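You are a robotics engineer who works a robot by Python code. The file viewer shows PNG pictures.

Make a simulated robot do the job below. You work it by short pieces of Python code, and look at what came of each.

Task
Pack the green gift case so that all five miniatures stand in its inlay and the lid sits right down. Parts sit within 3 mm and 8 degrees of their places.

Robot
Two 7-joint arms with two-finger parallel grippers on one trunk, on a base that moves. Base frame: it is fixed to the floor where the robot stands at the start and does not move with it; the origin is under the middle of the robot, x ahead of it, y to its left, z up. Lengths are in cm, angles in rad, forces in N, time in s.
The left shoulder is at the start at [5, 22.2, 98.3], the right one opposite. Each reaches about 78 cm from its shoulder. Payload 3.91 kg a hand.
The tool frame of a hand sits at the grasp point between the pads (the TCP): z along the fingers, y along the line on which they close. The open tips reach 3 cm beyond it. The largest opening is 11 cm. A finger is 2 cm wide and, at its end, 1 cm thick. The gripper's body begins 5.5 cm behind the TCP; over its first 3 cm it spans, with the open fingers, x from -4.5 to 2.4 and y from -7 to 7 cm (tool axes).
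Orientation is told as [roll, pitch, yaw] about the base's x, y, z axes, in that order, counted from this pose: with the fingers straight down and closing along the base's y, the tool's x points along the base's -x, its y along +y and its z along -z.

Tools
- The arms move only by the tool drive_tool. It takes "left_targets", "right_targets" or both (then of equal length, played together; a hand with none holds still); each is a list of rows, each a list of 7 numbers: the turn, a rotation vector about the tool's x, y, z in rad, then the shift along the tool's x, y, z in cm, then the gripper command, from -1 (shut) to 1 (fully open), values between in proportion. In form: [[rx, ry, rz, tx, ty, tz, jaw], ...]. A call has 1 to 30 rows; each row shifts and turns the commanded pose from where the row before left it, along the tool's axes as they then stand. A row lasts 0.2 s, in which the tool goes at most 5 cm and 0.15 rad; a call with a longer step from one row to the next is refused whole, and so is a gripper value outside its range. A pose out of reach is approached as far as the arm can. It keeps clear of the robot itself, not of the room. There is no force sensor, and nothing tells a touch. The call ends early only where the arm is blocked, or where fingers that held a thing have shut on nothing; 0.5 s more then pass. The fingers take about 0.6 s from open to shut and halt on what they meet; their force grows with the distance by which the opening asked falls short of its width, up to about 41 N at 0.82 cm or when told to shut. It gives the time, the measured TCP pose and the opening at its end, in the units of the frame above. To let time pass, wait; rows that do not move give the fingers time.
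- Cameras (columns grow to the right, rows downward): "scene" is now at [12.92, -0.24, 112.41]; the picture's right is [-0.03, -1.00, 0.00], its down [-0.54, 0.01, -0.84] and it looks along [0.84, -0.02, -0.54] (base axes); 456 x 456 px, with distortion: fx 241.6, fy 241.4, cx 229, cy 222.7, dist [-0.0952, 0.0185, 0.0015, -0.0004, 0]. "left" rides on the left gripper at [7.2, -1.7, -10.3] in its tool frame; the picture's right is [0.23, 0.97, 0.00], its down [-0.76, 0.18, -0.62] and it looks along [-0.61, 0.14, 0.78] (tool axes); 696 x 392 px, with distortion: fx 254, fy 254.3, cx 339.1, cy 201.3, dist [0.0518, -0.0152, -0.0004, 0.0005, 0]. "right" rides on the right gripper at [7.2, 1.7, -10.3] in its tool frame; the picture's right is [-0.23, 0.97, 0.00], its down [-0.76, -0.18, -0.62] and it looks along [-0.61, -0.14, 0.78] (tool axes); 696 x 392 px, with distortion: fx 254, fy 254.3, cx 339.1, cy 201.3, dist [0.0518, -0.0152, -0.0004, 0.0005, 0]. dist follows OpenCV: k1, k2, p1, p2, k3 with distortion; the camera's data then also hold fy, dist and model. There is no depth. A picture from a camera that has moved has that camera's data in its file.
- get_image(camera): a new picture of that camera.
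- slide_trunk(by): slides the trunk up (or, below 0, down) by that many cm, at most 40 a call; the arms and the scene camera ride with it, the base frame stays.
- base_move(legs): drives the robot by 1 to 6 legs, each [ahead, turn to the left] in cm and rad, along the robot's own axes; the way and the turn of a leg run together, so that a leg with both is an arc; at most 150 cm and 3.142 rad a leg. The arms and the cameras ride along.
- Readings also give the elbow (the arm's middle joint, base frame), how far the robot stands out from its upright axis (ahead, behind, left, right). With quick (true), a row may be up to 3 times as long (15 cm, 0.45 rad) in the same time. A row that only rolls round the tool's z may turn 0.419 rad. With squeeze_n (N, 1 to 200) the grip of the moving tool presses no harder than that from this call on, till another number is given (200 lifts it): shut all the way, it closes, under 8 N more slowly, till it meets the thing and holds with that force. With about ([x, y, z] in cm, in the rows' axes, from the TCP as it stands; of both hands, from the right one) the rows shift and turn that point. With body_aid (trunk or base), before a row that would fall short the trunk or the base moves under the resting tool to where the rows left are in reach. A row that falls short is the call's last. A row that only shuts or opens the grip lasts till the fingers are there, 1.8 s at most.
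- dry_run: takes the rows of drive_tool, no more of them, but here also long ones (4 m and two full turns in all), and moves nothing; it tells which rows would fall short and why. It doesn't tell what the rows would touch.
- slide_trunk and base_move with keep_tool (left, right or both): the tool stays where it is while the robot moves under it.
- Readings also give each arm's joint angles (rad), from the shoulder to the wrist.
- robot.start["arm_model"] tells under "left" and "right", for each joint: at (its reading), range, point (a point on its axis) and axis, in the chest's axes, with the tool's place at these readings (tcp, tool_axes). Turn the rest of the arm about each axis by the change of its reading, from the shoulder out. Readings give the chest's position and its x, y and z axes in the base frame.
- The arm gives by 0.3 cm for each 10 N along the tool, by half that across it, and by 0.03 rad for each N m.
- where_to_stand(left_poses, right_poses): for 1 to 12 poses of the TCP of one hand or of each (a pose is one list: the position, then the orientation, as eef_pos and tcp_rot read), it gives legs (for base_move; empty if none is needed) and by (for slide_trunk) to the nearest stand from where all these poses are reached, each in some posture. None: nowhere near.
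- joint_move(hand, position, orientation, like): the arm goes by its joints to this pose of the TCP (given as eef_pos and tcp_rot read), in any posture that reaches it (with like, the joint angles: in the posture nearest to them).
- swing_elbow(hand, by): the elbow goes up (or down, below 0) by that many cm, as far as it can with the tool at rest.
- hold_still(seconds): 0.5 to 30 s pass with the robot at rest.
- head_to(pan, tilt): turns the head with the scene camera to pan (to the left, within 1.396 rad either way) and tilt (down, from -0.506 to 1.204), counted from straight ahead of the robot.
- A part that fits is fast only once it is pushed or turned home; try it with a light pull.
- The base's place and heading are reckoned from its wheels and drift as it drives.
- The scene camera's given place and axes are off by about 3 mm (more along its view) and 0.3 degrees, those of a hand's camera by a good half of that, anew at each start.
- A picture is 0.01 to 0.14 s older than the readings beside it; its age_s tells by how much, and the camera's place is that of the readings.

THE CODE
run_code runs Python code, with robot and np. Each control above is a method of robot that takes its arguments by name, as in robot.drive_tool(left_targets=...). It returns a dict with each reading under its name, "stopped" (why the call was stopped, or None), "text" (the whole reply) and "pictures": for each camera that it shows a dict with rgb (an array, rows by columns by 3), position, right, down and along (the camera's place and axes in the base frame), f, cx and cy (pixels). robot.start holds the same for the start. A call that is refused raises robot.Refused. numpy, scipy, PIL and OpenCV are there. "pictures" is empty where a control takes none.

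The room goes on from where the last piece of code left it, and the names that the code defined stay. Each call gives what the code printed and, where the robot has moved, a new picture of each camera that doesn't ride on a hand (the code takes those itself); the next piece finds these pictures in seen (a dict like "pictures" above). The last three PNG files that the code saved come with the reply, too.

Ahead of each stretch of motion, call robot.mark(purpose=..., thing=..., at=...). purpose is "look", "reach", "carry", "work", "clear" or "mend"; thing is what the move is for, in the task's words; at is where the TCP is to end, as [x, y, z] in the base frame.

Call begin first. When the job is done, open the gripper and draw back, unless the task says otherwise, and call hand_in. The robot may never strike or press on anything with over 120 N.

Request:
begin()

```text
The code runs in /workdir/runs/start0.
t: 0.0
left_eef_pos: [40.2, 3.23, 101.36]
left_tcp_rot: [0.001, 0.0, -0.001]
left_gripper_width: 10.99
left_joint angles: [1.887, 0.265, -1.239, 1.496, -1.271, 1.991, -1.794]
left_elbow: [32.28, 28.11, 108.07]
right_eef_pos: [35.21, -30.52, 110.66]
right_tcp_rot: [0.001, 0.001, 0.0]
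right_gripper_width: 10.99
right_joint angles: [-0.173, 2.382, 0.66, 1.567, -0.733, 1.855, -2.663]
right_elbow: [10.41, -41.56, 120.26]
trunk travel left (down, up): [-22.5, 25.7]
robot x, y, heading: [-0.09, -0.31, 0.009]
stands out: [44.7, 29.3, 34.9, 49.2]
chest position: [-0.07, 0.02, 98.22]
chest axes: [[1.0, 0.0, 0.0], [0.0, 1.0, 0.0], [0.0, 0.0, 1.0]]
head pan, tilt: [-0.026, 0.569]
at 0 s; pictures: scene
```

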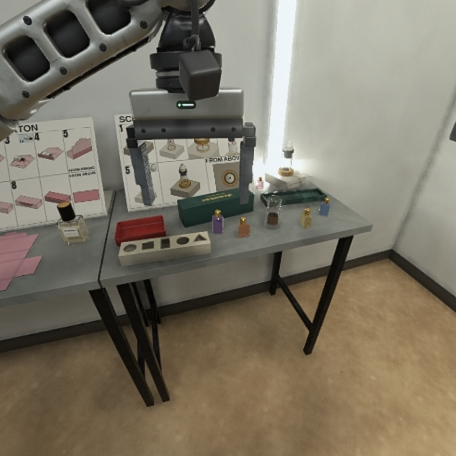

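```python
from PIL import Image
import cv2, os
print(robot.start.keys())
print(robot.start['text'])
print(robot.start['arm_model'])
def save(p,name,scale=1,crop=None):
    im=Image.fromarray(np.asarray(p['rgb']).astype(np.uint8))
    if crop: im=im.crop(crop)
    if scale!=1: im=im.resize((int(im.width*scale),int(im.height*scale)),Image.LANCZOS)
    im.save(name)
P0={}
for c in ['scene','left','right']:
    r=robot.get_image(camera=c)
    P0[c]=r['pictures'][c]
    print({k:v for k,v in P0[c].items() if k!='rgb'})
save(P0['scene'],'s.png',5,(100,130,380,290))
save(P0['left'],'l.png',2)
save(P0['right'],'r.png',2)
```

```text
dict_keys(['stopped', 'text', 't', 'left_eef_pos', 'left_tcp_rot', 'left_gripper_width', 'left_joint angles', 'left_elbow', 'right_eef_pos', 'right_tcp_rot', 'right_gripper_width', 'right_joint angles', 'right_elbow', 'trunk travel left (down, up)', 'robot x, y, heading', 'stands out', 'chest position', 'chest axes', 'head pan, tilt', 'pictures', 'arm_model'])
t: 0.0
left_eef_pos: [40.2, 3.23, 101.36]
left_tcp_rot: [0.001, 0.0, -0.001]
left_gripper_width: 10.99
left_joint angles: [1.887, 0.265, -1.239, 1.496, -1.271, 1.991, -1.794]
left_elbow: [32.28, 28.11, 108.07]
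right_eef_pos: [35.21, -30.52, 110.66]
right_tcp_rot: [0.001, 0.001, 0.0]
right_gripper_width: 10.99
right_joint angles: [-0.173, 2.382, 0.66, 1.567, -0.733, 1.855, -2.663]
right_elbow: [10.41, -41.56, 120.26]
trunk travel left (down, up): [-22.5, 25.7]
robot x, y, heading: [-0.09, -0.31, 0.009]
stands out: [44.7, 29.3, 34.9, 49.2]
chest position: [-0.07, 0.02, 98.22]
chest axes: [[1.0, 0.0, 0.0], [0.0, 1.0, 0.0], [0.0, 0.0, 1.0]]
head pan, tilt: [-0.026, 0.569]
{'left': {'at': [1.88635, 0.26546, -1.23866, 1.49592, -1.27077, 1.99142, -1.7949], 'range': [[-1.15192, 2.96706], [-0.40143, 2.56563], [-2.56563, 2.56563], [0.03491, 2.51327], [-2.86234, 2.86234], [-2.00713, 2.00713], [-3.00197, 3.00197]], 'point': [[5.0, 15.78, 0.0], [5.0, 22.22, 0.0], [13.19, 24.57, 2.67], [32.57, 28.21, 9.69], [36.25, 20.67, 13.99], [40.22, 3.24, 21.99], [40.22, 3.24, 16.49]], 'axis': [[0.0, -1.0, 0.0], [-0.3104, 0.0, 0.9506], [-0.9173, -0.2624, -0.2995], [0.3747, -0.3147, -0.8721], [-0.2029, 0.89, -0.4083], [0.975, 0.2222, 0.0], [0.0001, -0.0001, 1.0]], 'slides': [False, False, False, False, False, False, False], 'tcp': [40.22, 3.24, 2.99], 'tool_axes': [[-1.0, 0.0001, 0.0001], [0.0001, 1.0, 0.0001], [-0.0001, 0.0001, -1.0]]}, 'right': {'at': [-0.17349, 2.38272, 0.65904, 1.56783, -0.73217, 1.85494, -2.6625], 'range': [[-1.15192, 2.96706], [-0.40143, 2.56563], [-2.56563, 2.56563], [0.03491, 2.51327], [-2.86234, 2.86234], [-2.00713, 2.00713], [-3.00197, 3.00197]], 'point': [[5.0, -15.78, 0.0], [5.0, -22.22, 0.0], [6.12, -28.37, 6.38], [10.43, -41.81, 21.83], [18.53, -39.12, 25.84], [35.21, -30.46, 31.34], [35.21, -30.46, 25.84]], 'axis': [[0.0, -1.0, 0.0], [-0.985, 0.0, 0.1726], [0.1253, -0.6881, 0.7147], [-0.5092, 0.5737, 0.6416], [0.8519, 0.4423, 0.2806], [-0.4608, 0.8875, -0.0001], [0.0002,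 0.0, -1.0]], 'slides': [False, False, False, False, False, False, False], 'tcp': [35.21, -30.45, 12.34], 'tool_axes': [[-1.0, 0.0002, -0.0002], [0.0002, 1.0, 0.0], [0.0002, 0.0, -1.0]]}}
{'position': array([ 12.92,  -0.24, 112.41]), 'right': array([-0.027 , -0.9996,  0.    ]), 'down': array([-0.5388,  0.0146, -0.8423]), 'along': array([ 0.842 , -0.0227, -0.539 ]), 'f': 241.6, 'cx': 229.0, 'cy': 222.7, 'fy': 241.4, 'dist': array([-0.0952,  0.0185,  0.0015, -0.0004,  0.    ]), 'model': 'radial', 'age_s': 0.03}
{'position': array([ 33.04,   1.69, 111.61]), 'right': array([-0.2284,  0.9736,  0.0017]), 'down': array([0.7613, 0.1776, 0.6237]), 'along': array([ 0.6069,  0.1437, -0.7817]), 'f': 254.0, 'cx': 339.1, 'cy': 201.3, 'fy': 254.3, 'dist': array([ 0.0518, -0.0152, -0.0004,  0.0005,  0.    ]), 'model': 'radial', 'age_s': 0.034}
{'position': array([ 28.08, -28.8 , 120.91]), 'right': array([0.226 , 0.9741, 0.0011]), 'down': array([ 0.7614, -0.1773,  0.6236]), 'along': array([ 0.6076, -0.1401, -0.7818]), 'f': 254.0, 'cx': 339.1, 'cy': 201.3, 'fy': 254.3, 'dist': array([ 0.0518, -0.0152, -0.0004,  0.0005,  0.    ]), 'model': 'radial', 'age_s': 0.035}
at 0 s; pictures: s.png, l.png, r.png
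```

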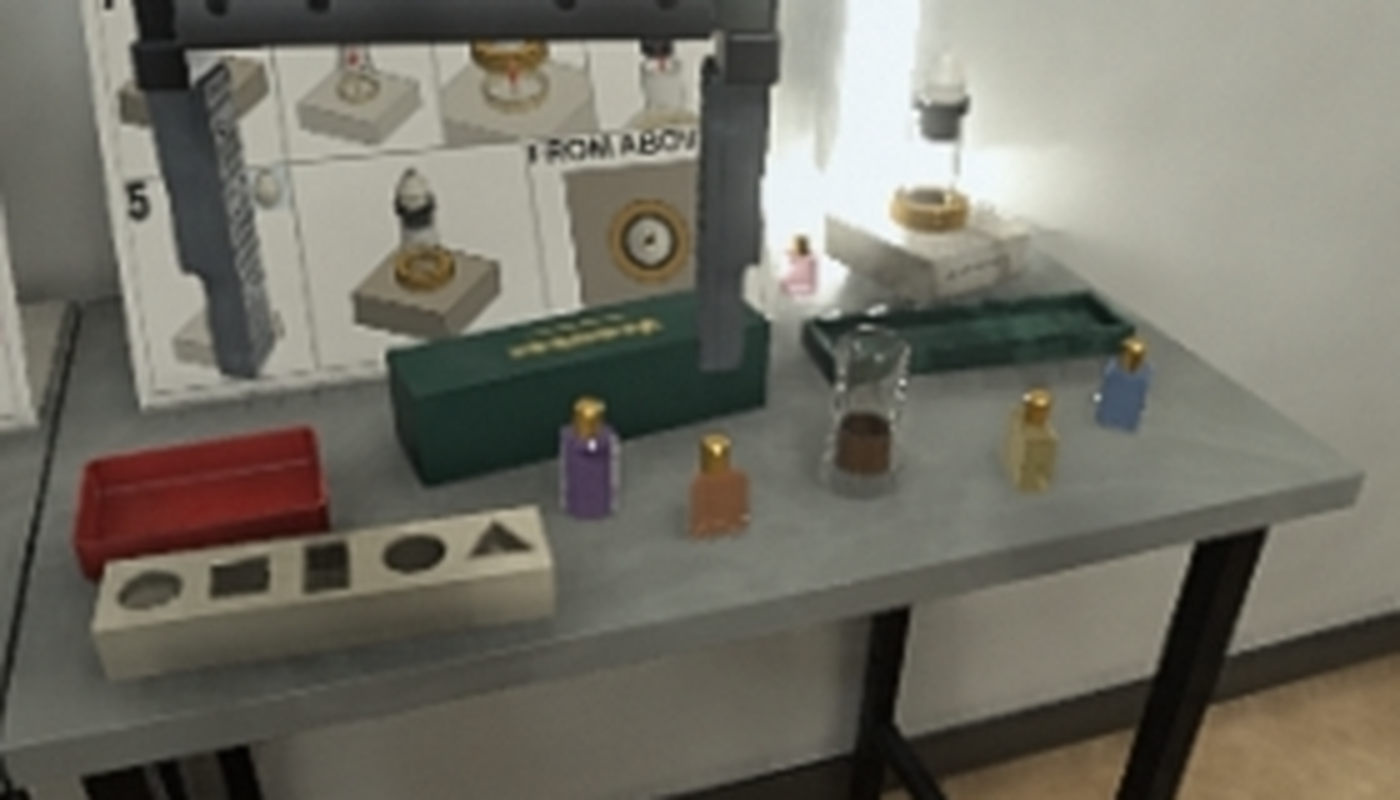

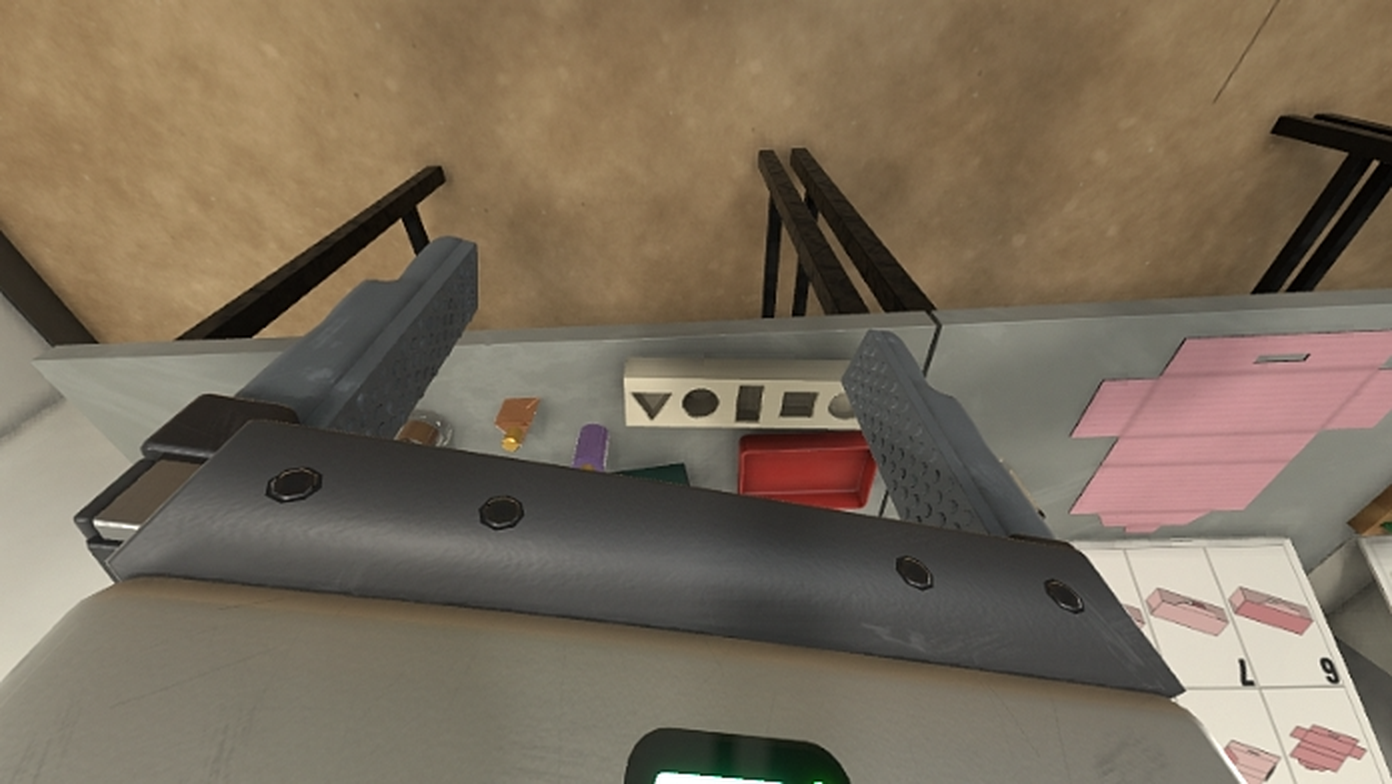

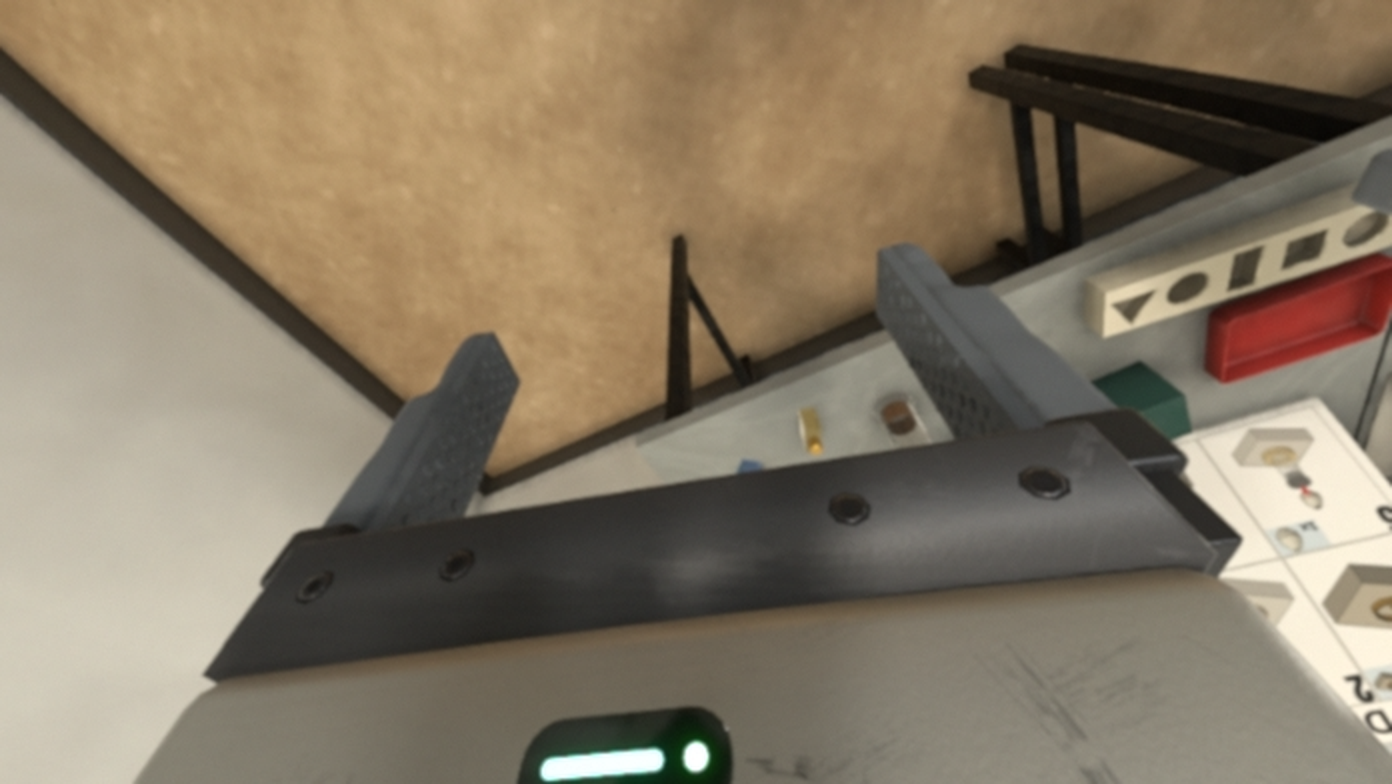

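```python
from scipy.spatial.transform import Rotation as Rot
from PIL import ImageDraw
np.set_printoptions(precision=3,suppress=True)
def grab(c,n=6):
    ims=[]
    for i in range(n):
        p=robot.get_image(camera=c)['pictures'][c]
        ims.append(np.asarray(p['rgb']).astype(float))
    p=dict(p); p['rgb']=np.mean(ims,0)
    return p
def KD(p):
    return np.array([[p['f'],0,p['cx']],[0,p.get('fy',p['f']),p['cy']],[0,0,1.]]),np.array(p['dist'],float)
def Rc(p):
    R=np.array([p['right'],p['down'],p['along']],float)
    U,S,Vt=np.linalg.svd(R); return U@Vt
def ray(p,uv):
    K,D=KD(p)
    x=cv2.undistortPointsIter(np.array([[uv]],float),K,D,None,None,(cv2.TERM_CRITERIA_COUNT,50,0))[0,0] if hasattr(cv2,'undistortPointsIter') else cv2.undistortPoints(np.array([[uv]],float),K,D)[0,0]
    d=Rc(p).T@np.array([x[0],x[1],1]); return np.array(p['position'],float),d/np.linalg.norm(d)
def onz(p,uv,z):
    o,d=ray(p,uv); return o+d*(z-o[2])/d[2]
def proj(p,X):
    X=np.atleast_2d(np.array(X,float)); K,D=KD(p)
    Y=(X-p['position'])@Rc(p).T
    x=Y[:,0]/Y[:,2]; y=Y[:,1]/Y[:,2]; r2=x*x+y*y
    k=1+D[0]*r2+D[1]*r2*r2+D[4]*r2**3
    xd=x*k+2*D[2]*x*y+D[3]*(r2+2*x*x); yd=y*k+D[2]*(r2+2*y*y)+2*D[3]*x*y
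    return np.stack([K[0,0]*xd+K[0,2],K[1,1]*yd+K[1,2]],1)
def tri(*obs):
    A=np.zeros((3,3));b=np.zeros(3)
    for p,uv in obs:
        o,d=ray(p,uv); M=np.eye(3)-np.outer(d,d); A+=M;b+=M@o
    X=np.linalg.solve(A,b)
    return X,[np.round(proj(p,X)[0]-uv,1) for p,uv in obs]
def zoom(p,name,crop,scale,lines=None,pts=None,grid=10,gamma=1.0):
    a=np.clip(np.asarray(p['rgb']).astype(float),0,255)
    a=255*(a/255)**gamma
    im=Image.fromarray(a.astype(np.uint8)).crop(crop)
    im=im.resize((int(im.width*scale),int(im.height*scale)),Image.BICUBIC)
    d=ImageDraw.Draw(im)
    f=lambda u,v:((u-crop[0]+.5)*scale,(v-crop[1]+.5)*scale)
    if grid:
        for u in range(-(-crop[0]//grid)*grid,crop[2],grid):
            x,_=f(u,0); d.line([(x,0),(x,8)],fill=(255,255,0)); d.text((x+2,8),str(u),fill=(255,255,0))
            for v in range(-(-crop[1]//grid)*grid,crop[3],grid):
                x,y=f(u,v); d.ellipse([x-1,y-1,x+1,y+1],fill=(0,255,255))
        for v in range(-(-crop[1]//grid)*grid,crop[3],grid):
            _,y=f(0,v); d.line([(0,y),(8,y)],fill=(255,255,0)); d.text((10,y-5),str(v),fill=(255,255,0))
    for L in (lines or []):
        q=proj(p,L); d.line([f(*t) for t in q],fill=(255,0,0),width=1)
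    for X in (pts if pts is not None else []):
        x,y=f(*proj(p,X)[0]); d.line([(x-5,y),(x+5,y)],fill=(255,0,255)); d.line([(x,y-5),(x,y+5)],fill=(255,0,255))
    im.save(name)
for c in P0: P0[c]=grab(c)
zoom(P0['scene'],'s.png',(105,185,255,275),9)
zoom(P0['scene'],'s2.png',(235,160,385,250),9)
zoom(P0['left'],'l.png',(230,150,480,270),6)
print(robot.get_image(camera='scene').get('t'))
```

```text
None
at 0 s; pictures: s.png, s2.png, l.png
```

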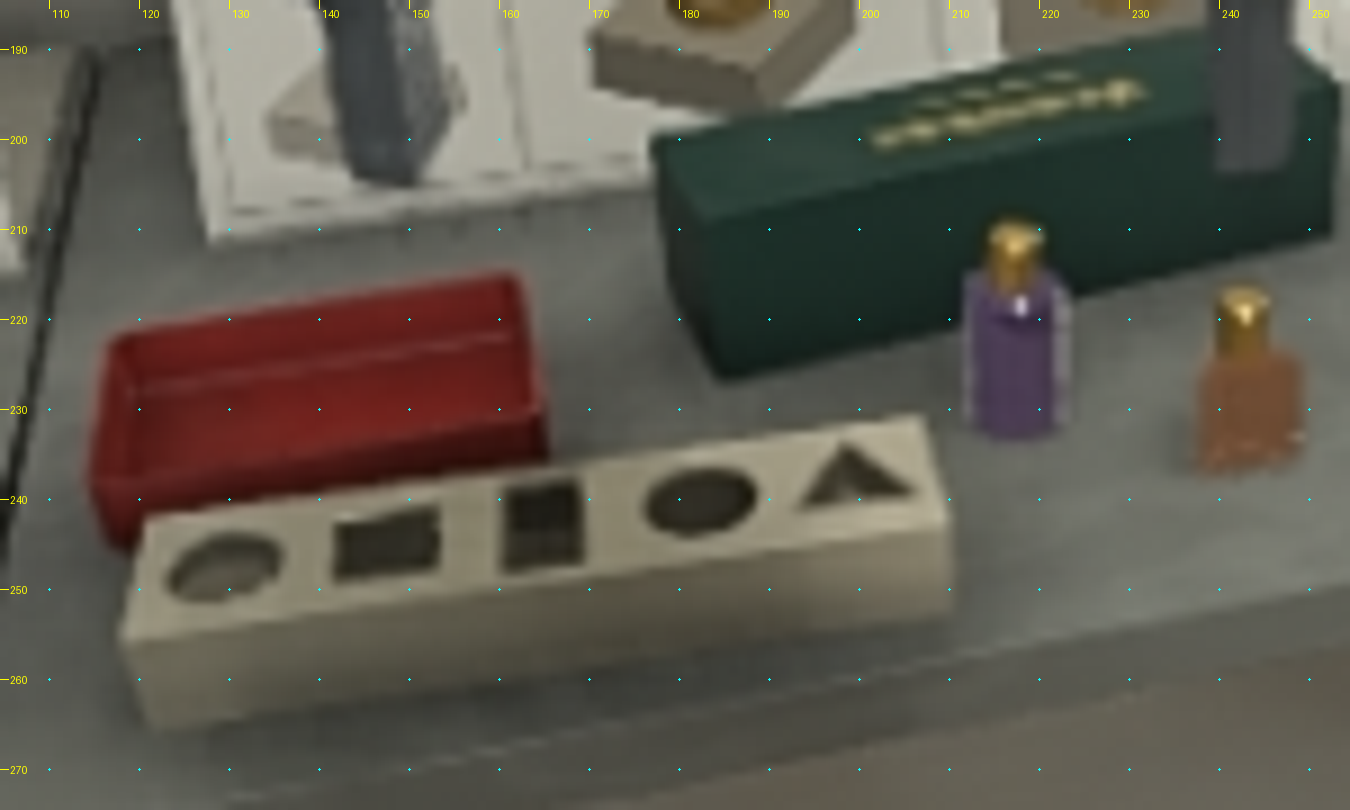

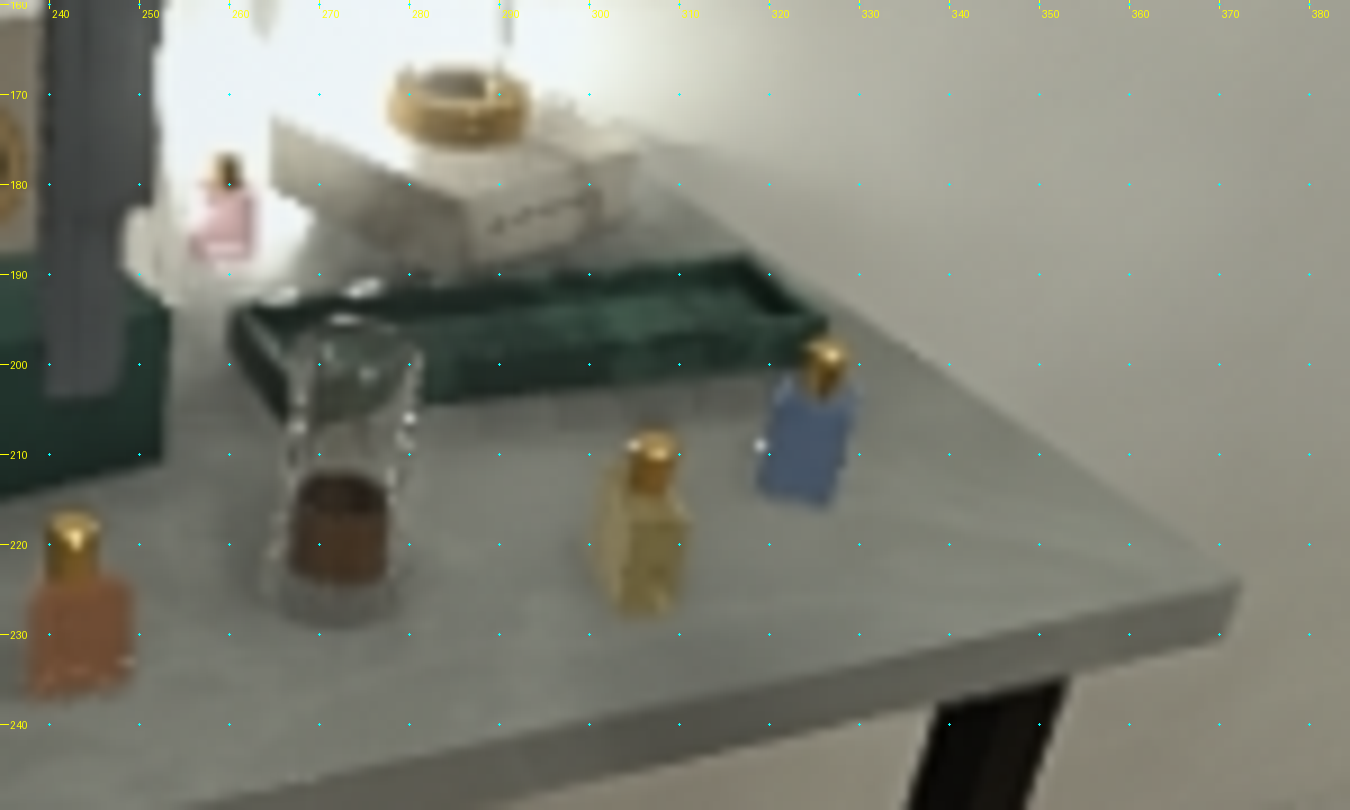

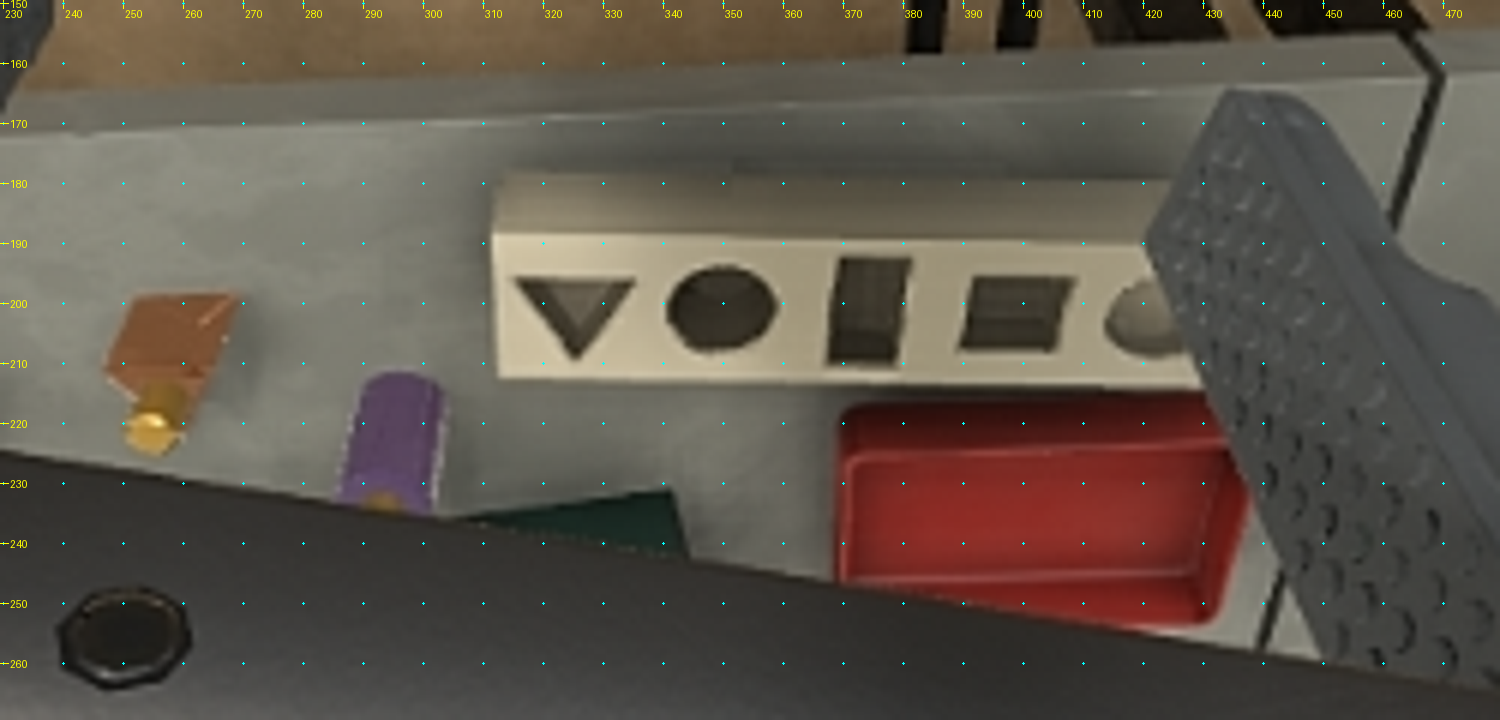

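```python
zoom(P0['right'],'r.png',(530,70,696,220),7)
zoom(P0['right'],'r2.png',(300,170,490,250),7)
S,L,R_=P0['scene'],P0['left'],P0['right']
print(tri((S,(210.3,242.3)),(L,(311.3,188.2)),(R_,(551,145))))
print(tri((S,(207,230.7)),(L,(312.6,212.4)),(R_,(551,168))))
print(tri((S,(210.5,252.5)),(L,(313.2,178))))
print(tri((S,(184.7,227)),(L,(341.5,231.2))))
print(tri((S,(372.5,224)),(L,(16,179.5)),(R_,(318,222))))
```

```text
(array([56.91 ,  2.805, 78.913]), [array([0.1, 0.4]), array([-0.1,  0.3]), array([0.4, 0.1])])
(array([61.793,  3.859, 78.976]), [array([-0.1, -0.3]), array([0. , 0.2]), array([-0.4, -0.5])])
(array([56.696,  2.891, 76.2  ]), [array([ 0., -0.]), array([0., 0.])])
(array([67.89 , 10.383, 76.045]), [array([-0.1, -0. ]), array([-0.1, -0. ])])
(array([ 68.047, -43.181,  76.062]), [array([ 0.8, -0.2]), array([ 1.6, -0.1]), array([0.3, 0.1])])
at 0 s; pictures: r.png, r2.png
```

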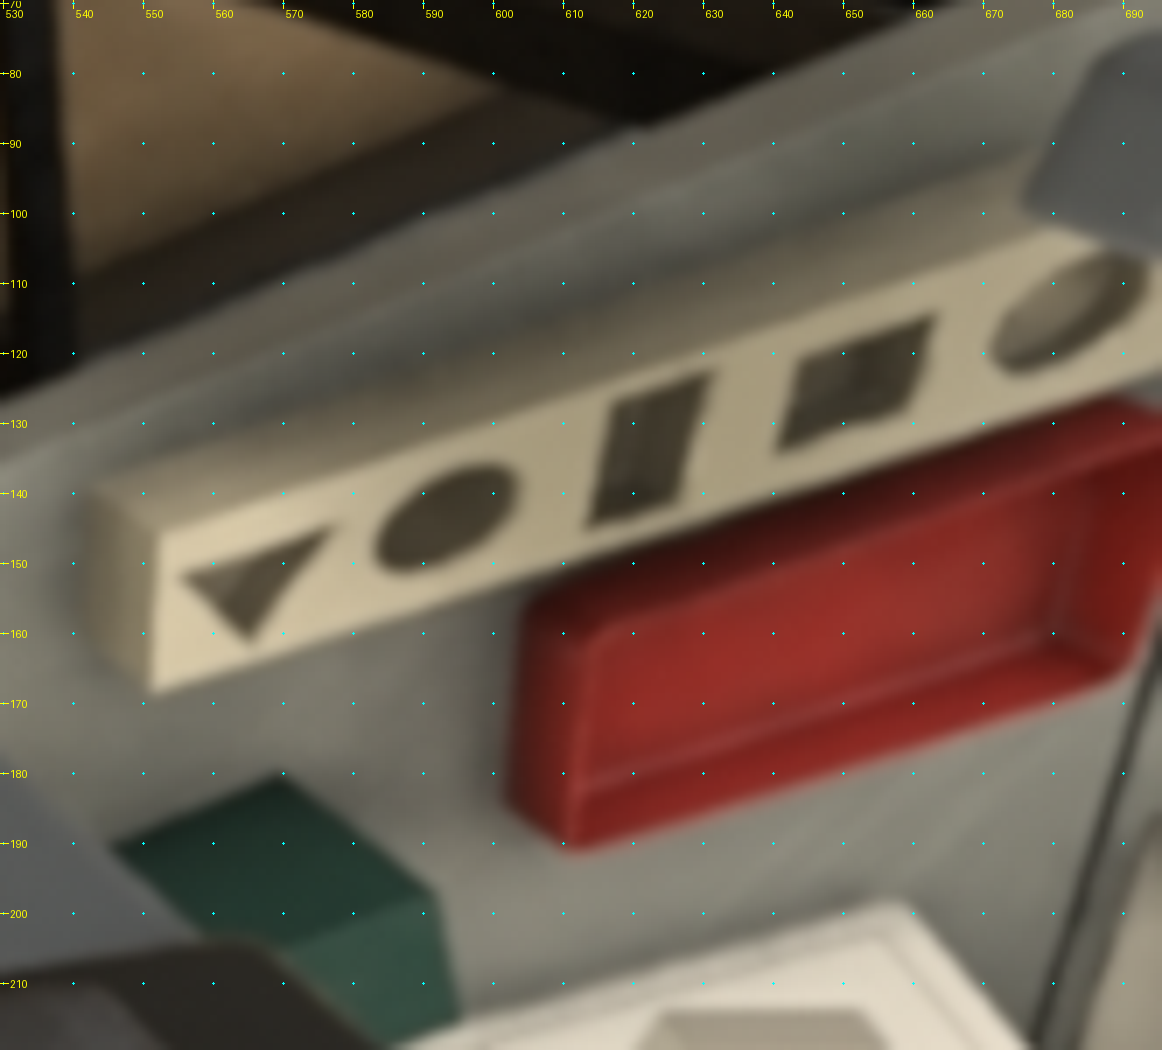

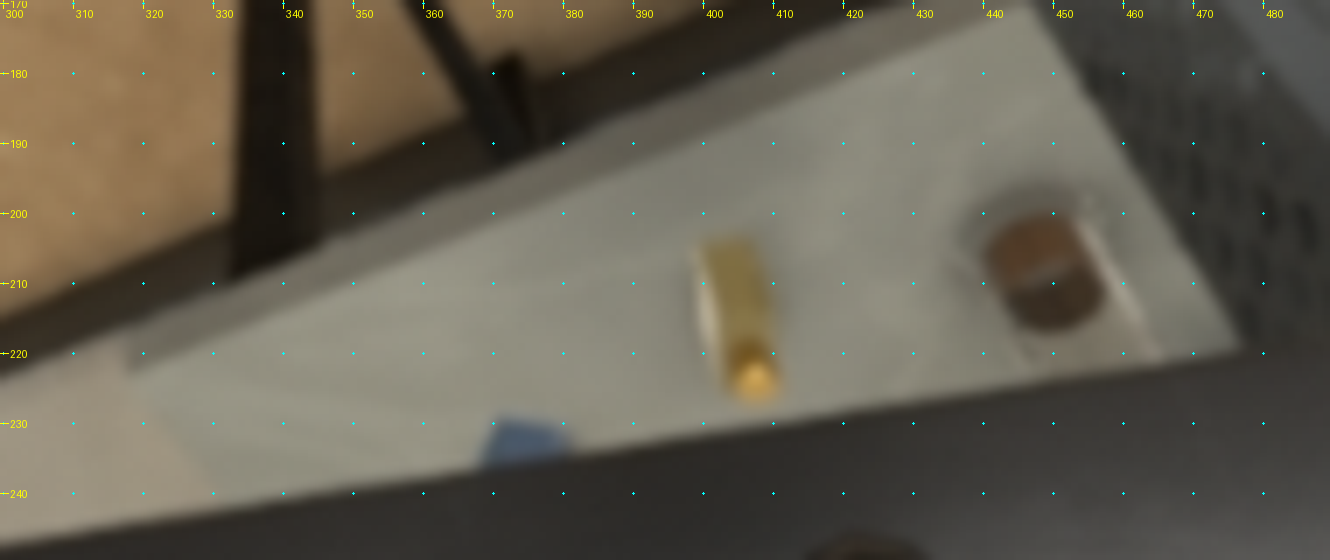

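```python
ZT=76.05
def ortho(p,z,xr,yr,res,name=None,grid=5,gamma=1.0,lines=None,pts=None):
    xs=np.arange(xr[1],xr[0],-1/res); ys=np.arange(yr[1],yr[0],-1/res)
    X,Y=np.meshgrid(xs,ys,indexing='ij')
    PP=np.stack([X.ravel(),Y.ravel(),np.full(X.size,z)],1)
    q=proj(p,PP)
    Yc=(PP-p['position'])@Rc(p).T
    bad=(Yc[:,2]<=0)|(np.hypot(Yc[:,0],Yc[:,1])>1.65*Yc[:,2]); q[bad]=-100
    q=q.reshape(X.shape+(2,)).astype(np.float32)
    a=cv2.remap(np.asarray(p['rgb']).astype(np.float32),q[...,0],q[...,1],cv2.INTER_CUBIC)
    a=255*(np.clip(a,0,255)/255)**gamma
    im=Image.fromarray(a.astype(np.uint8)); d=ImageDraw.Draw(im)
    f=lambda x,y:((yr[1]-y)*res,(xr[1]-x)*res)
    if grid:
        for x in np.arange(np.ceil(xr[0]/grid)*grid,xr[1],grid):
            d.text((2,f(x,0)[1]-5),'%g'%x,fill=(255,255,0))
            for y in np.arange(np.ceil(yr[0]/grid)*grid,yr[1],grid):
                u,v=f(x,y); d.ellipse([u-1,v-1,u+1,v+1],fill=(0,255,255))
        for y in np.arange(np.ceil(yr[0]/grid)*grid,yr[1],grid):
            d.text((f(0,y)[0]-5,2),'%g'%y,fill=(255,255,0))
    for Ln in (lines or []): d.line([f(t[0],t[1]) for t in Ln],fill=(255,0,0))
    for t in (pts if pts is not None else []):
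        x,y=f(t[0],t[1]); d.line([(x-5,y),(x+5,y)],fill=(255,0,255)); d.line([(x,y-5),(x,y+5)],fill=(255,0,255))
    if name: im.save(name)
    return im
ortho(S,ZT,(45,125),(-50,35),13,'s.png',gamma=.8)
for n,uv,z in [('inl FL',(118,256),78.95),('inl BL',(120.7,242),78.95),('lid FR',(252.6,210.7),ZT),('lid FL',(184.7,227),ZT),('lid BL',(179,217.5),ZT),
 ('purple',(217.3,230.5),ZT),('orange',(243,235),ZT),('glass',(271.5,224.5),ZT),('yellow',(304.5,225),ZT),('blue',(323,213.7),ZT),('pink',(259.5,187.2),ZT),
 ('tray BL top',(260,194),ZT+2),('tray BR top',(317.5,188),ZT+2),('tray FR top',(326.7,195),ZT+2),('tray FL bot',(266,206.5),ZT),('tray BL bot',(260,198.5),ZT),
 ('plinth F',(286,189),ZT),('plinth L',(265,180),ZT),('plinth R',(304.5,183),ZT),('board L',(127.7,211.5),ZT),('table BR',(303,172.5),ZT),('table FL',(101,283),ZT)]:
    print(n,onz(S,uv,z))
print(tri((S,(183,209)),(R_,(592,197))))
print(tri((S,(242.8,218)),(L,(254.7,221.8))))
print(tri((S,(307.2,209)),(R_,(407.5,224))))
```

```text
inl FL [52.569 22.581 78.95 ]
inl BL [57.577 23.734 78.95 ]
lid FR [76.282 -9.108 76.05 ]
lid FL [67.878 10.351 76.05 ]
lid BL [72.921 12.654 76.05 ]
purple [65.956  1.44  76.05 ]
orange [63.716 -5.234 76.05 ]
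glass [ 68.482 -13.511  76.05 ]
yellow [ 67.985 -22.709  76.05 ]
blue [ 74.02  -30.234  76.05 ]
pink [ 93.448 -13.537  76.05 ]
tray BL top [ 83.666 -12.243  78.05 ]
tray BR top [ 88.176 -33.032  78.05 ]
tray FR top [ 82.666 -34.252  78.05 ]
tray FL bot [ 78.824 -13.604  76.05 ]
tray BL bot [ 84.372 -12.473  76.05 ]
plinth F [ 91.75  -22.943  76.05 ]
plinth L [100.189 -16.608  76.05 ]
plinth R [ 97.153 -31.403  76.05 ]
board L [76.974 29.107 76.05 ]
table BR [108.287 -34.101  76.05 ]
table FL [47.476 25.14  76.05 ]
(array([67.906, 10.33 , 81.89 ]), [array([-0.4, -0.8]), array([-1.2, -0.9])])
(array([64.097, -5.107, 81.001]), [array([ 0.2, -0.1]), array([ 0.3, -0. ])])
(array([ 68.907, -22.958,  80.63 ]), [array([-0., -0.]), array([-0., -0.])])
at 0 s; pictures: s.png
```

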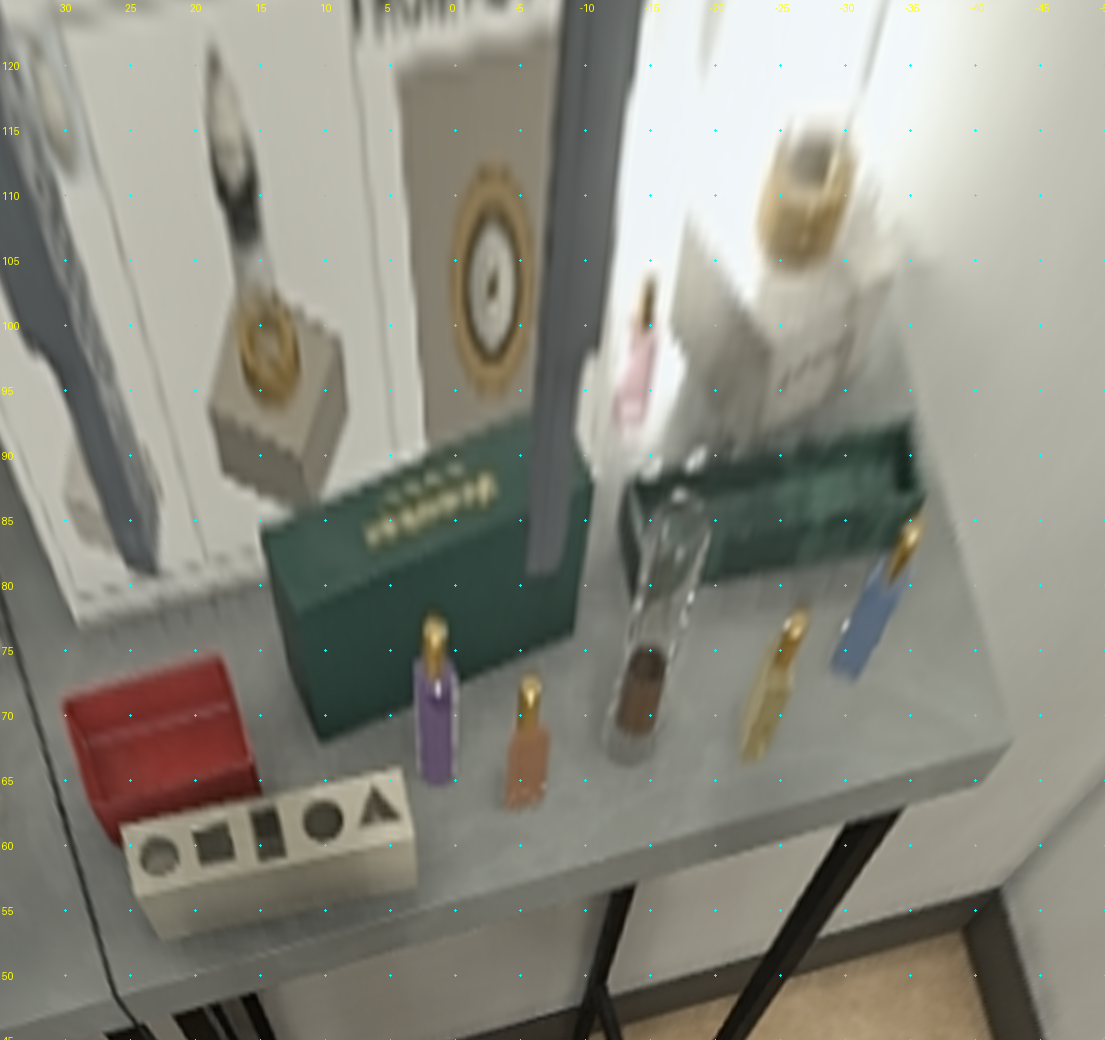

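```python
R0=np.diag([-1.,1,-1])
def Rof(rpy): return Rot.from_euler('xyz',rpy).as_matrix()@R0
def rpyof(R): return Rot.from_matrix(R@R0).as_euler('xyz')
for n,uv in [('wall corner',(388,260)),('wall R',(455,313)),('leg FR',(308,354)),('leg FL',(166,401)),('leg BR',(273,295)),('wall L',(0,357))]:
    print(n,onz(S,uv,0))
h=np.pi/2
poses=[[57.2,13.2,81,0,0,.215-h],[83.3,-23.3,81,0,0,.21-h],[93.5,-13.5,82,0,0,-.3],[74.6,1.8,83,0,0,.41-h],[74,-30.2,82,0,0,-.6],[85,-31,82,0,0,-.6],[64,-5,82,0,0,0]]
print(robot.where_to_stand(left_poses=poses))
print(robot.where_to_stand(left_poses=poses[:2]+[poses[3]],right_poses=[[93.5,-13.5,82,0,0,.3],[74,-30.2,82,0,0,0],[85,-31,82,0,0,0]]))
print(robot.where_to_stand(right_poses=[[93.5,-13.5,82,0,0,.3]]))
AM=robot.start['arm_model']
def fk(hand,q):
    m=AM[hand]; R=np.eye(3); t=np.zeros(3); pts=[];axs=[]
    for i in range(7):
        p=np.array(m['point'][i]); a=np.array(m['axis'][i]); a=a/np.linalg.norm(a)
        pts.append(R@p+t); axs.append(R@a)
        th=q[i]-m['at'][i]; Kx=np.array([[0,-a[2],a[1]],[a[2],0,-a[0]],[-a[1],a[0],0]])
        Ri=np.eye(3)+np.sin(th)*Kx+(1-np.cos(th))*Kx@Kx
        t=t+R@(p-Ri@p); R=R@Ri
    return R@np.array(m['tcp'])+t, R@np.array(m['tool_axes']).T, np.array(pts), np.array(axs)
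def ik(hand,p,Rt,q0,it=150):
    rg=np.array(AM[hand]['range']); q=np.array(q0,float); mid=rg.mean(1); hw=(rg[:,1]-rg[:,0])/2
    for k in range(it):
        x,R,pts,axs=fk(hand,q)
        e=np.r_[(p-x)/30,Rot.from_matrix(Rt@R.T).as_rotvec()]
        J=np.vstack([np.cross(axs,x-pts).T/30,axs.T])
        Ji=J.T@np.linalg.inv(J@J.T+1e-3*np.eye(6))
        u=(q-mid)/hw
        dq=Ji@e+(np.eye(7)-Ji@J)@(-u**7*.3)*(k<it-15)
        q=np.clip(q+dq/max(1,np.abs(dq).max()/.2),rg[:,0],rg[:,1])
    return q,np.linalg.norm(e),np.min(np.minimum(q-rg[:,0],rg[:,1]-q)),pts[3]
def test(hand,stand,poses):
    x,y,hd,z=stand; Rb=Rot.from_euler('z',hd).as_matrix(); q=AM[hand]['at']; out=[]
    for P in poses:
        q,e,mg,el=ik(hand,Rb.T@(np.array(P[:3])-[x,y,z]),Rb.T@Rof(P[3:]),q,60)
        out.append('%5.2f%s/%3d'%(mg,'!' if e>2e-3 else ' ',el[2]+z))
    print(stand,' '.join(out))
pp=poses+[[P[0],P[1],P[2]+14]+P[3:] for P in poses]
for st in [(32,-17,-.5),(34,-24,-.5),(36,-28,-.3),(33,-20,-.2),(38,-35,0)]:
    for z in [105,114,123]:
        test('left',st+(z,),pp)
```

```text
wall corner [ 135.749 -118.257    0.   ]
wall R [  88.588 -133.016    0.   ]
leg FR [ 71.582 -39.476  -0.   ]
leg FL [53.29  24.567  0.   ]
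leg BR [108.35  -28.901   0.   ]
wall L [ 70.334 109.978   0.   ]
{'stopped': None, 'text': 'legs: [[0.0, -0.785], [53.03, 0.0], [0.0, 0.785]]\nby: 0.0', 'legs': [[0.0, -0.785], [53.03, 0.0], [0.0, 0.785]], 'by': 0.0, 'pictures': {}}
{'stopped': None, 'text': 'legs: [[0.0, -0.541], [43.73, 0.0], [0.0, 0.803]]\nby: 0.0', 'legs': [[0.0, -0.541], [43.73, 0.0], [0.0, 0.803]], 'by': 0.0, 'pictures': {}}
{'stopped': None, 'text': 'legs: [[0.0, -0.197], [38.24, 0.0], [0.0, 0.459]]\nby: 0.0', 'legs': [[0.0, -0.197], [38.24, 0.0], [0.0, 0.459]], 'by': 0.0, 'pictures': {}}
(32, -17, -0.5, 105)  0.00!/128  0.00!/118  0.00!/117  0.00!/125  0.00!/121  0.00!/117  0.00!/125  0.00!/128  0.00!/124  0.00!/122  0.00!/129  0.00!/126  0.00!/122  0.00!/129
(32, -17, -0.5, 114)  0.00!/126  0.00!/110  0.50 /108  0.00!/113  0.66 /107  0.57 /108  0.00 /109  0.00!/121  0.00!/115  0.47 /115  0.00!/114  0.55 /118  0.51 /116  0.00!/114
(32, -17, -0.5, 123)  0.00!/125  0.00!/115  0.41 /113  0.00!/119  0.80 /111  0.48 /112  0.24 /114  0.00!/142  0.00!/132  0.00!/131  0.00!/133  0.00!/132  0.00!/132  0.00!/133
(34, -24, -0.5, 105)  0.00!/122  0.00!/104  0.49 /104  0.00!/108  0.49 /104  0.58 /104  0.00!/109  0.00!/ 93  0.00!/108  0.31 /110  0.00!/103  0.46 /115  0.41 /113  0.00!/109
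(34, -24, -0.5, 114)  0.04 /128  0.00!/111  0.47 /109  0.00!/121  0.58 /106  0.66 /108  0.00!/115  0.00!/137  0.00!/132  0.00!/130  0.00!/136  0.00!/134  0.00!/130  0.00!/137
(34, -24, -0.5, 123)  0.00!/127  0.00!/117  0.42 /114  0.00!/122  0.76 /111  0.60 /113  0.18 /118  0.06 /142  0.00!/130  0.09 /131  0.00!/135  0.52 /118  0.63 /120  0.00!/127
(36, -28, -0.3, 105)  0.00!/117  0.00!/105  0.41 /104  0.00!/105  0.50 /105  0.59 /105  0.00!/106  0.00!/ 95  0.00!/107  0.34 /111  0.00!/104  0.49 /115  0.42 /114  0.00!/105
(36, -28, -0.3, 114)  0.08 /128  0.00!/123  0.00!/122  0.00!/126  0.00!/123  0.00!/123  0.00!/115  0.00!/137  0.00!/132  0.00!/129  0.00!/136  0.00!/134  0.00!/130  0.00!/137
(36, -28, -0.3, 123)  0.03 /128  0.00!/118  0.32 /113  0.00!/120  0.75 /111  0.53 /112  0.22 /117  0.11 /142  0.00!/136  0.00!/134  0.00!/141  0.00!/138  0.00!/135  0.00!/134
(33, -20, -0.2, 105)  0.00!/120  0.00!/104  0.34 /104  0.00!/105  0.58 /105  0.41 /104  0.03 /104  0.00!/ 98  0.00!/108  0.30 /111  0.00!/107  0.48 /115  0.36 /112  0.10 /112
(33, -20, -0.2, 114)  0.07 /127  0.00!/123  0.00!/123  0.00!/122  0.00!/123  0.00!/123  0.02 /122  0.00!/122  0.00!/114  0.34 /115  0.00!/114  0.57 /118  0.41 /116  0.02 /116
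(33, -20, -0.2, 123)  0.00!/122  0.00!/113  0.13 /112  0.00!/121  0.50 /111  0.19 /111  0.36 /111  0.00!/142  0.00!/133  0.00!/131  0.00!/139  0.00!/136  0.00!/133  0.00!/140
(38, -35, 0, 105)  0.00!/110  0.00!/105  0.19 /104  0.00!/104  0.55 /106  0.43 /105  0.03 /104  0.00!/101  0.00!/107  0.15 /111  0.00!/107  0.49 /115  0.38 /113  0.10 /106
(38, -35, 0, 114)  0.00!/122  0.00!/112  0.15 /108  0.00!/112  0.64 /108  0.41 /108  0.15 /111  0.00!/117  0.00!/114  0.19 /115  0.00!/114  0.54 /118  0.42 /117  0.02 /114
(38, -35, 0, 123)  0.00!/124  0.00!/117  0.04 /112  0.00!/121  0.68 /112  0.34 /112  0.36 /116  0.00!/132  0.00!/122  0.18 /120  0.00!/122  0.57 /121  0.42 /120  0.07 /121
at 0 s; pictures: scene
```

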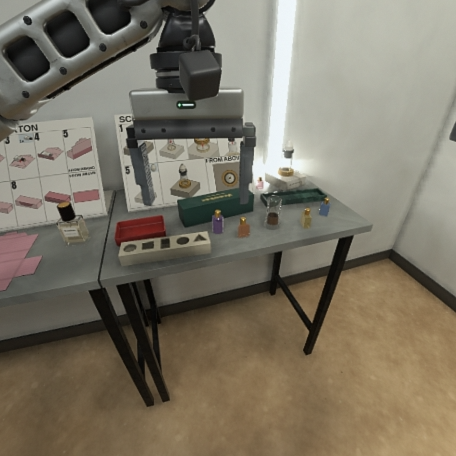

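```python
lp=[[57.2,13.2,95,0,0,.215+h],[57.2,13.2,81,0,0,.215+h],[83.3,-23.3,93,0,0,.21+h],[83.3,-23.3,81,0,0,.21+h],[93.5,-13.5,82,0,0,.6],[74.6,1.8,83,0,0,.41+h],[85,-31,82,0,0,1.0],[85,-31,93,0,0,1.0],[64,-5,93,0,0,1.2],[64,-5,82,0,0,1.2],[66,1.4,82,0,0,1.2]]
rp=[[72,-32,95,0,0,.4],[74,-30.2,82,0,0,0.2],[82.5,-19.5,82,0,0,0],[69,-23,82,0,0,-.5],[83,-23,92,0,0,-.5]]
for st in [(36,-24,0),(37,-28,0),(36,-28,-.15),(38,-32,0),(38,-30,.15)]:
    for z in [102,110,118]:
        test('left',st+(z,),lp)
        test('right',st+(z,),rp)
```

```text
(36, -24, 0, 102)  0.12 /113  0.01 /111  0.46 /112  0.59 /104  0.52 /103  0.46 /103  0.32 /103  0.29 /110  0.13 /110  0.05 /103  0.12 /102
(36, -24, 0, 102)  0.00!/116  0.00!/111  0.00!/111  0.00!/111  0.00!/112
(36, -24, 0, 110)  0.02 /115  0.09 /114  0.53 /114  0.59 /106  0.61 /106  0.50 /107  0.30 /105  0.32 /113  0.05 /113  0.11 /105  0.18 /106
(36, -24, 0, 110)  0.00!/120  0.00!/119  0.00!/119  0.00!/119  0.00!/119
(36, -24, 0, 118)  0.02 /121  0.25 /118  0.58 /116  0.54 /108  0.53 /109  0.62 /110  0.24 /108  0.31 /115  0.08 /115  0.26 /108  0.32 /110
(36, -24, 0, 118)  0.00!/127  0.00!/127  0.00!/127  0.00!/127  0.00!/127
(37, -28, 0, 102)  0.20 /113  0.09 /111  0.47 /112  0.59 /104  0.53 /103  0.45 /102  0.47 /104  0.45 /112  0.08 /108  0.00 /102  0.12 /101
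(37, -28, 0, 102)  0.00!/114  0.00!/111  0.00!/111  0.00!/112  0.00!/112
(37, -28, 0, 110)  0.10 /117  0.16 /116  0.53 /114  0.65 /106  0.62 /106  0.49 /107  0.46 /106  0.47 /114  0.01 /112  0.07 /106  0.18 /107
(37, -28, 0, 110)  0.00!/120  0.00!/119  0.00!/119  0.00!/119  0.00!/119
(37, -28, 0, 118)  0.10 /123  0.32 /120  0.58 /116  0.68 /108  0.69 /109  0.60 /111  0.41 /108  0.47 /116  0.03 /115  0.22 /109  0.32 /112
(37, -28, 0, 118)  0.00!/127  0.00!/127  0.00!/127  0.00!/127  0.00!/127
(36, -28, -0.15, 102)  0.18 /110  0.07 /110  0.45 /111  0.58 /104  0.53 /103  0.37 /102  0.56 /104  0.47 /112  0.01 /105  0.00!/101  0.05 /103
(36, -28, -0.15, 102)  0.00!/114  0.00!/111  0.00!/111  0.00!/112  0.00!/112
(36, -28, -0.15, 110)  0.08 /116  0.15 /119  0.52 /114  0.65 /106  0.63 /106  0.41 /108  0.62 /106  0.54 /114  0.00!/110  0.00!/107  0.11 /110
(36, -28, -0.15, 110)  0.00!/120  0.00!/119  0.00!/119  0.00!/119  0.00!/120
(36, -28, -0.15, 118)  0.08 /125  0.30 /123  0.57 /116  0.74 /109  0.75 /110  0.53 /113  0.63 /108  0.60 /116  0.00!/116  0.16 /111  0.26 /115
(36, -28, -0.15, 118)  0.00!/127  0.00!/127  0.00!/127  0.00!/127  0.00!/127
(38, -32, 0, 102)  0.28 /113  0.19 /111  0.47 /112  0.59 /104  0.53 /103  0.45 /102  0.57 /104  0.49 /112  0.07 /105  0.00!/101  0.14 /102
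(38, -32, 0, 102)  0.00!/114  0.00!/111  0.00!/111  0.00!/112  0.00!/112
(38, -32, 0, 110)  0.20 /117  0.26 /117  0.53 /114  0.65 /106  0.63 /106  0.50 /107  0.61 /106  0.55 /114  0.00!/110  0.05 /107  0.20 /108
(38, -32, 0, 110)  0.00!/120  0.00!/119  0.00!/119  0.00!/119  0.00!/119
(38, -32, 0, 118)  0.20 /123  0.41 /122  0.58 /116  0.73 /108  0.74 /109  0.61 /112  0.57 /108  0.60 /116  0.02 /116  0.21 /111  0.34 /113
(38, -32, 0, 118)  0.00!/127  0.00!/127  0.00!/127  0.00!/127  0.00!/127
(38, -30, 0.15, 102)  0.29 /109  0.19 /110  0.48 /112  0.60 /104  0.52 /103  0.50 /103  0.33 /103  0.31 /111  0.17 /109  0.10 /103  0.22 /102
(38, -30, 0.15, 102)  0.00!/117  0.00!/111  0.00!/111  0.00!/112  0.00!/112
(38, -30, 0.15, 110)  0.20 /113  0.26 /112  0.54 /114  0.58 /106  0.56 /106  0.60 /107  0.32 /105  0.33 /114  0.10 /113  0.16 /106  0.28 /106
(38, -30, 0.15, 110)  0.00!/120  0.00!/119  0.00!/119  0.00!/119  0.00!/119
(38, -30, 0.15, 118)  0.20 /120  0.41 /117  0.58 /116  0.54 /108  0.46 /109  0.71 /110  0.27 /108  0.33 /116  0.12 /115  0.30 /109  0.41 /110
(38, -30, 0.15, 118)  0.00!/127  0.00!/127  0.00!/127  0.00!/127  0.00!/127
at 0 s; pictures: none, as the robot has not moved
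```

```python
def stand_of(r):
    if not r.get('legs'): return r['text']
    x=y=hd=0
    for a,t in r['legs']:
        x+=a*np.cos(hd+t/2); y+=a*np.sin(hd+t/2); hd+=t
    return np.round([x,y,hd,x*.958+y*.287,r['by']],2)
for X in [[97,-15],[101,-15],[105,-15],[110,-15],[120,-15]]:
    print(X,stand_of(robot.where_to_stand(left_poses=[X+[84,0,0,.6],[85,-31,82,0,0,1.0]])))
test('left',(37,-31,.05,114),lp+[[74,-30.2,82,0,0,.5],[69,-23,82,0,0,.5]])
```

```text
[97, -15] [ 37.51 -14.98  -0.52  31.63   0.  ]
[101, -15] [ 37.49 -30.01  -0.52  27.3    0.  ]
[105, -15] [ 37.51 -14.98  -1.05  31.63   0.  ]
[110, -15] [ 82.49 -75.02   0.    57.49   0.  ]
[120, -15] [ 89.98 -75.02   0.    64.67   0.  ]
(37, -31, 0.05, 114)  0.20 /119  0.33 /117  0.56 /115  0.69 /107  0.67 /107  0.61 /109  0.46 /107  0.50 /115  0.06 /113  0.18 /108  0.31 /110  0.62 /107  0.48 /107
at 0 s; pictures: scene
```

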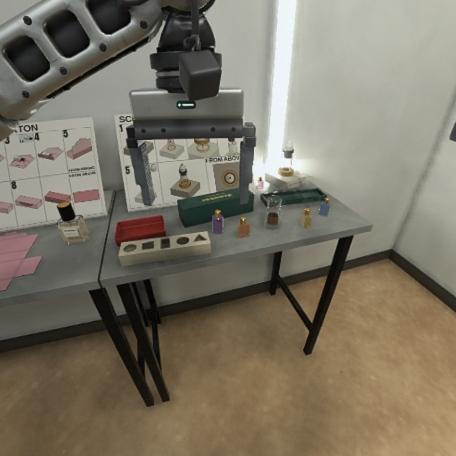

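```python
robot.mark(purpose='reach',thing='inlay',at=[57.2,13.2,81])
r=robot.slide_trunk(by=15)
print(r['text'])
P1={c:grab(c,3) for c in ['scene','left','right']}
def sim(legs,x=-.09,y=-.31,hd=.009):
    for a,t in legs:
        c=a*np.sinc(t/2/np.pi); x+=c*np.cos(hd+t/2); y+=c*np.sin(hd+t/2); hd+=t
    return x,y,hd
legs=[[6,-.79],[35.5,0],[6,.81]]
print(sim(legs))
r=robot.base_move(legs=legs)
print(r['text'])
P2={c:grab(c,3) for c in ['scene','left','right']}
save(P2['left'],'l.png',2);save(P2['right'],'r.png',2);save(P2['scene'],'s.png',3)
```

```text
t: 2.4
left_eef_pos: [40.18, 3.27, 116.2]
left_tcp_rot: [0.001, 0.0, -0.001]
left_gripper_width: 10.99
left_joint angles: [1.883, 0.265, -1.237, 1.497, -1.272, 1.991, -1.794]
left_elbow: [32.66, 27.99, 122.67]
right_eef_pos: [35.23, -30.52, 125.44]
right_tcp_rot: [0.001, 0.001, 0.0]
right_gripper_width: 10.99
right_joint angles: [-0.175, 2.381, 0.66, 1.571, -0.733, 1.854, -2.662]
right_elbow: [10.38, -42.04, 135.15]
trunk travel left (down, up): [-37.5, 10.7]
robot x, y, heading: [-0.09, -0.31, 0.009]
stands out: [44.7, 29.3, 34.9, 49.2]
chest position: [0.0, 0.02, 113.26]
chest axes: [[1.0, 0.0, -0.0001], [0.0, 1.0, 0.0], [0.0001, 0.0, 1.0]]
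head pan, tilt: [-0.026, 0.569]
(np.float64(35.96708972837499), np.float64(-29.645752888291206), 0.029000000000000026)
t: 9.0
left_eef_pos: [75.48, -25.65, 116.25]
left_tcp_rot: [0.0, 0.001, 0.014]
left_gripper_width: 10.99
left_joint angles: [1.885, 0.267, -1.236, 1.497, -1.272, 1.993, -1.794]
left_elbow: [67.29, -0.74, 123.26]
right_eef_pos: [70.95, -59.49, 125.66]
right_tcp_rot: [-0.001, 0.001, 0.015]
right_gripper_width: 10.99
right_joint angles: [-0.175, 2.381, 0.66, 1.569, -0.733, 1.855, -2.66]
right_elbow: [46.67, -71.28, 135.31]
trunk travel left (down, up): [-37.5, 10.7]
robot x, y, heading: [35.25, -29.42, 0.016]
stands out: [44.7, 29.3, 34.9, 49.3]
chest position: [35.3, -29.63, 113.22]
chest axes: [[0.9999, 0.0151, 0.0003], [-0.0151, 0.9999, 0.0003], [-0.0003, -0.0003, 1.0]]
head pan, tilt: [-0.028, 0.569]
at 9 s; pictures: scene, l.png, r.png, s.png
```

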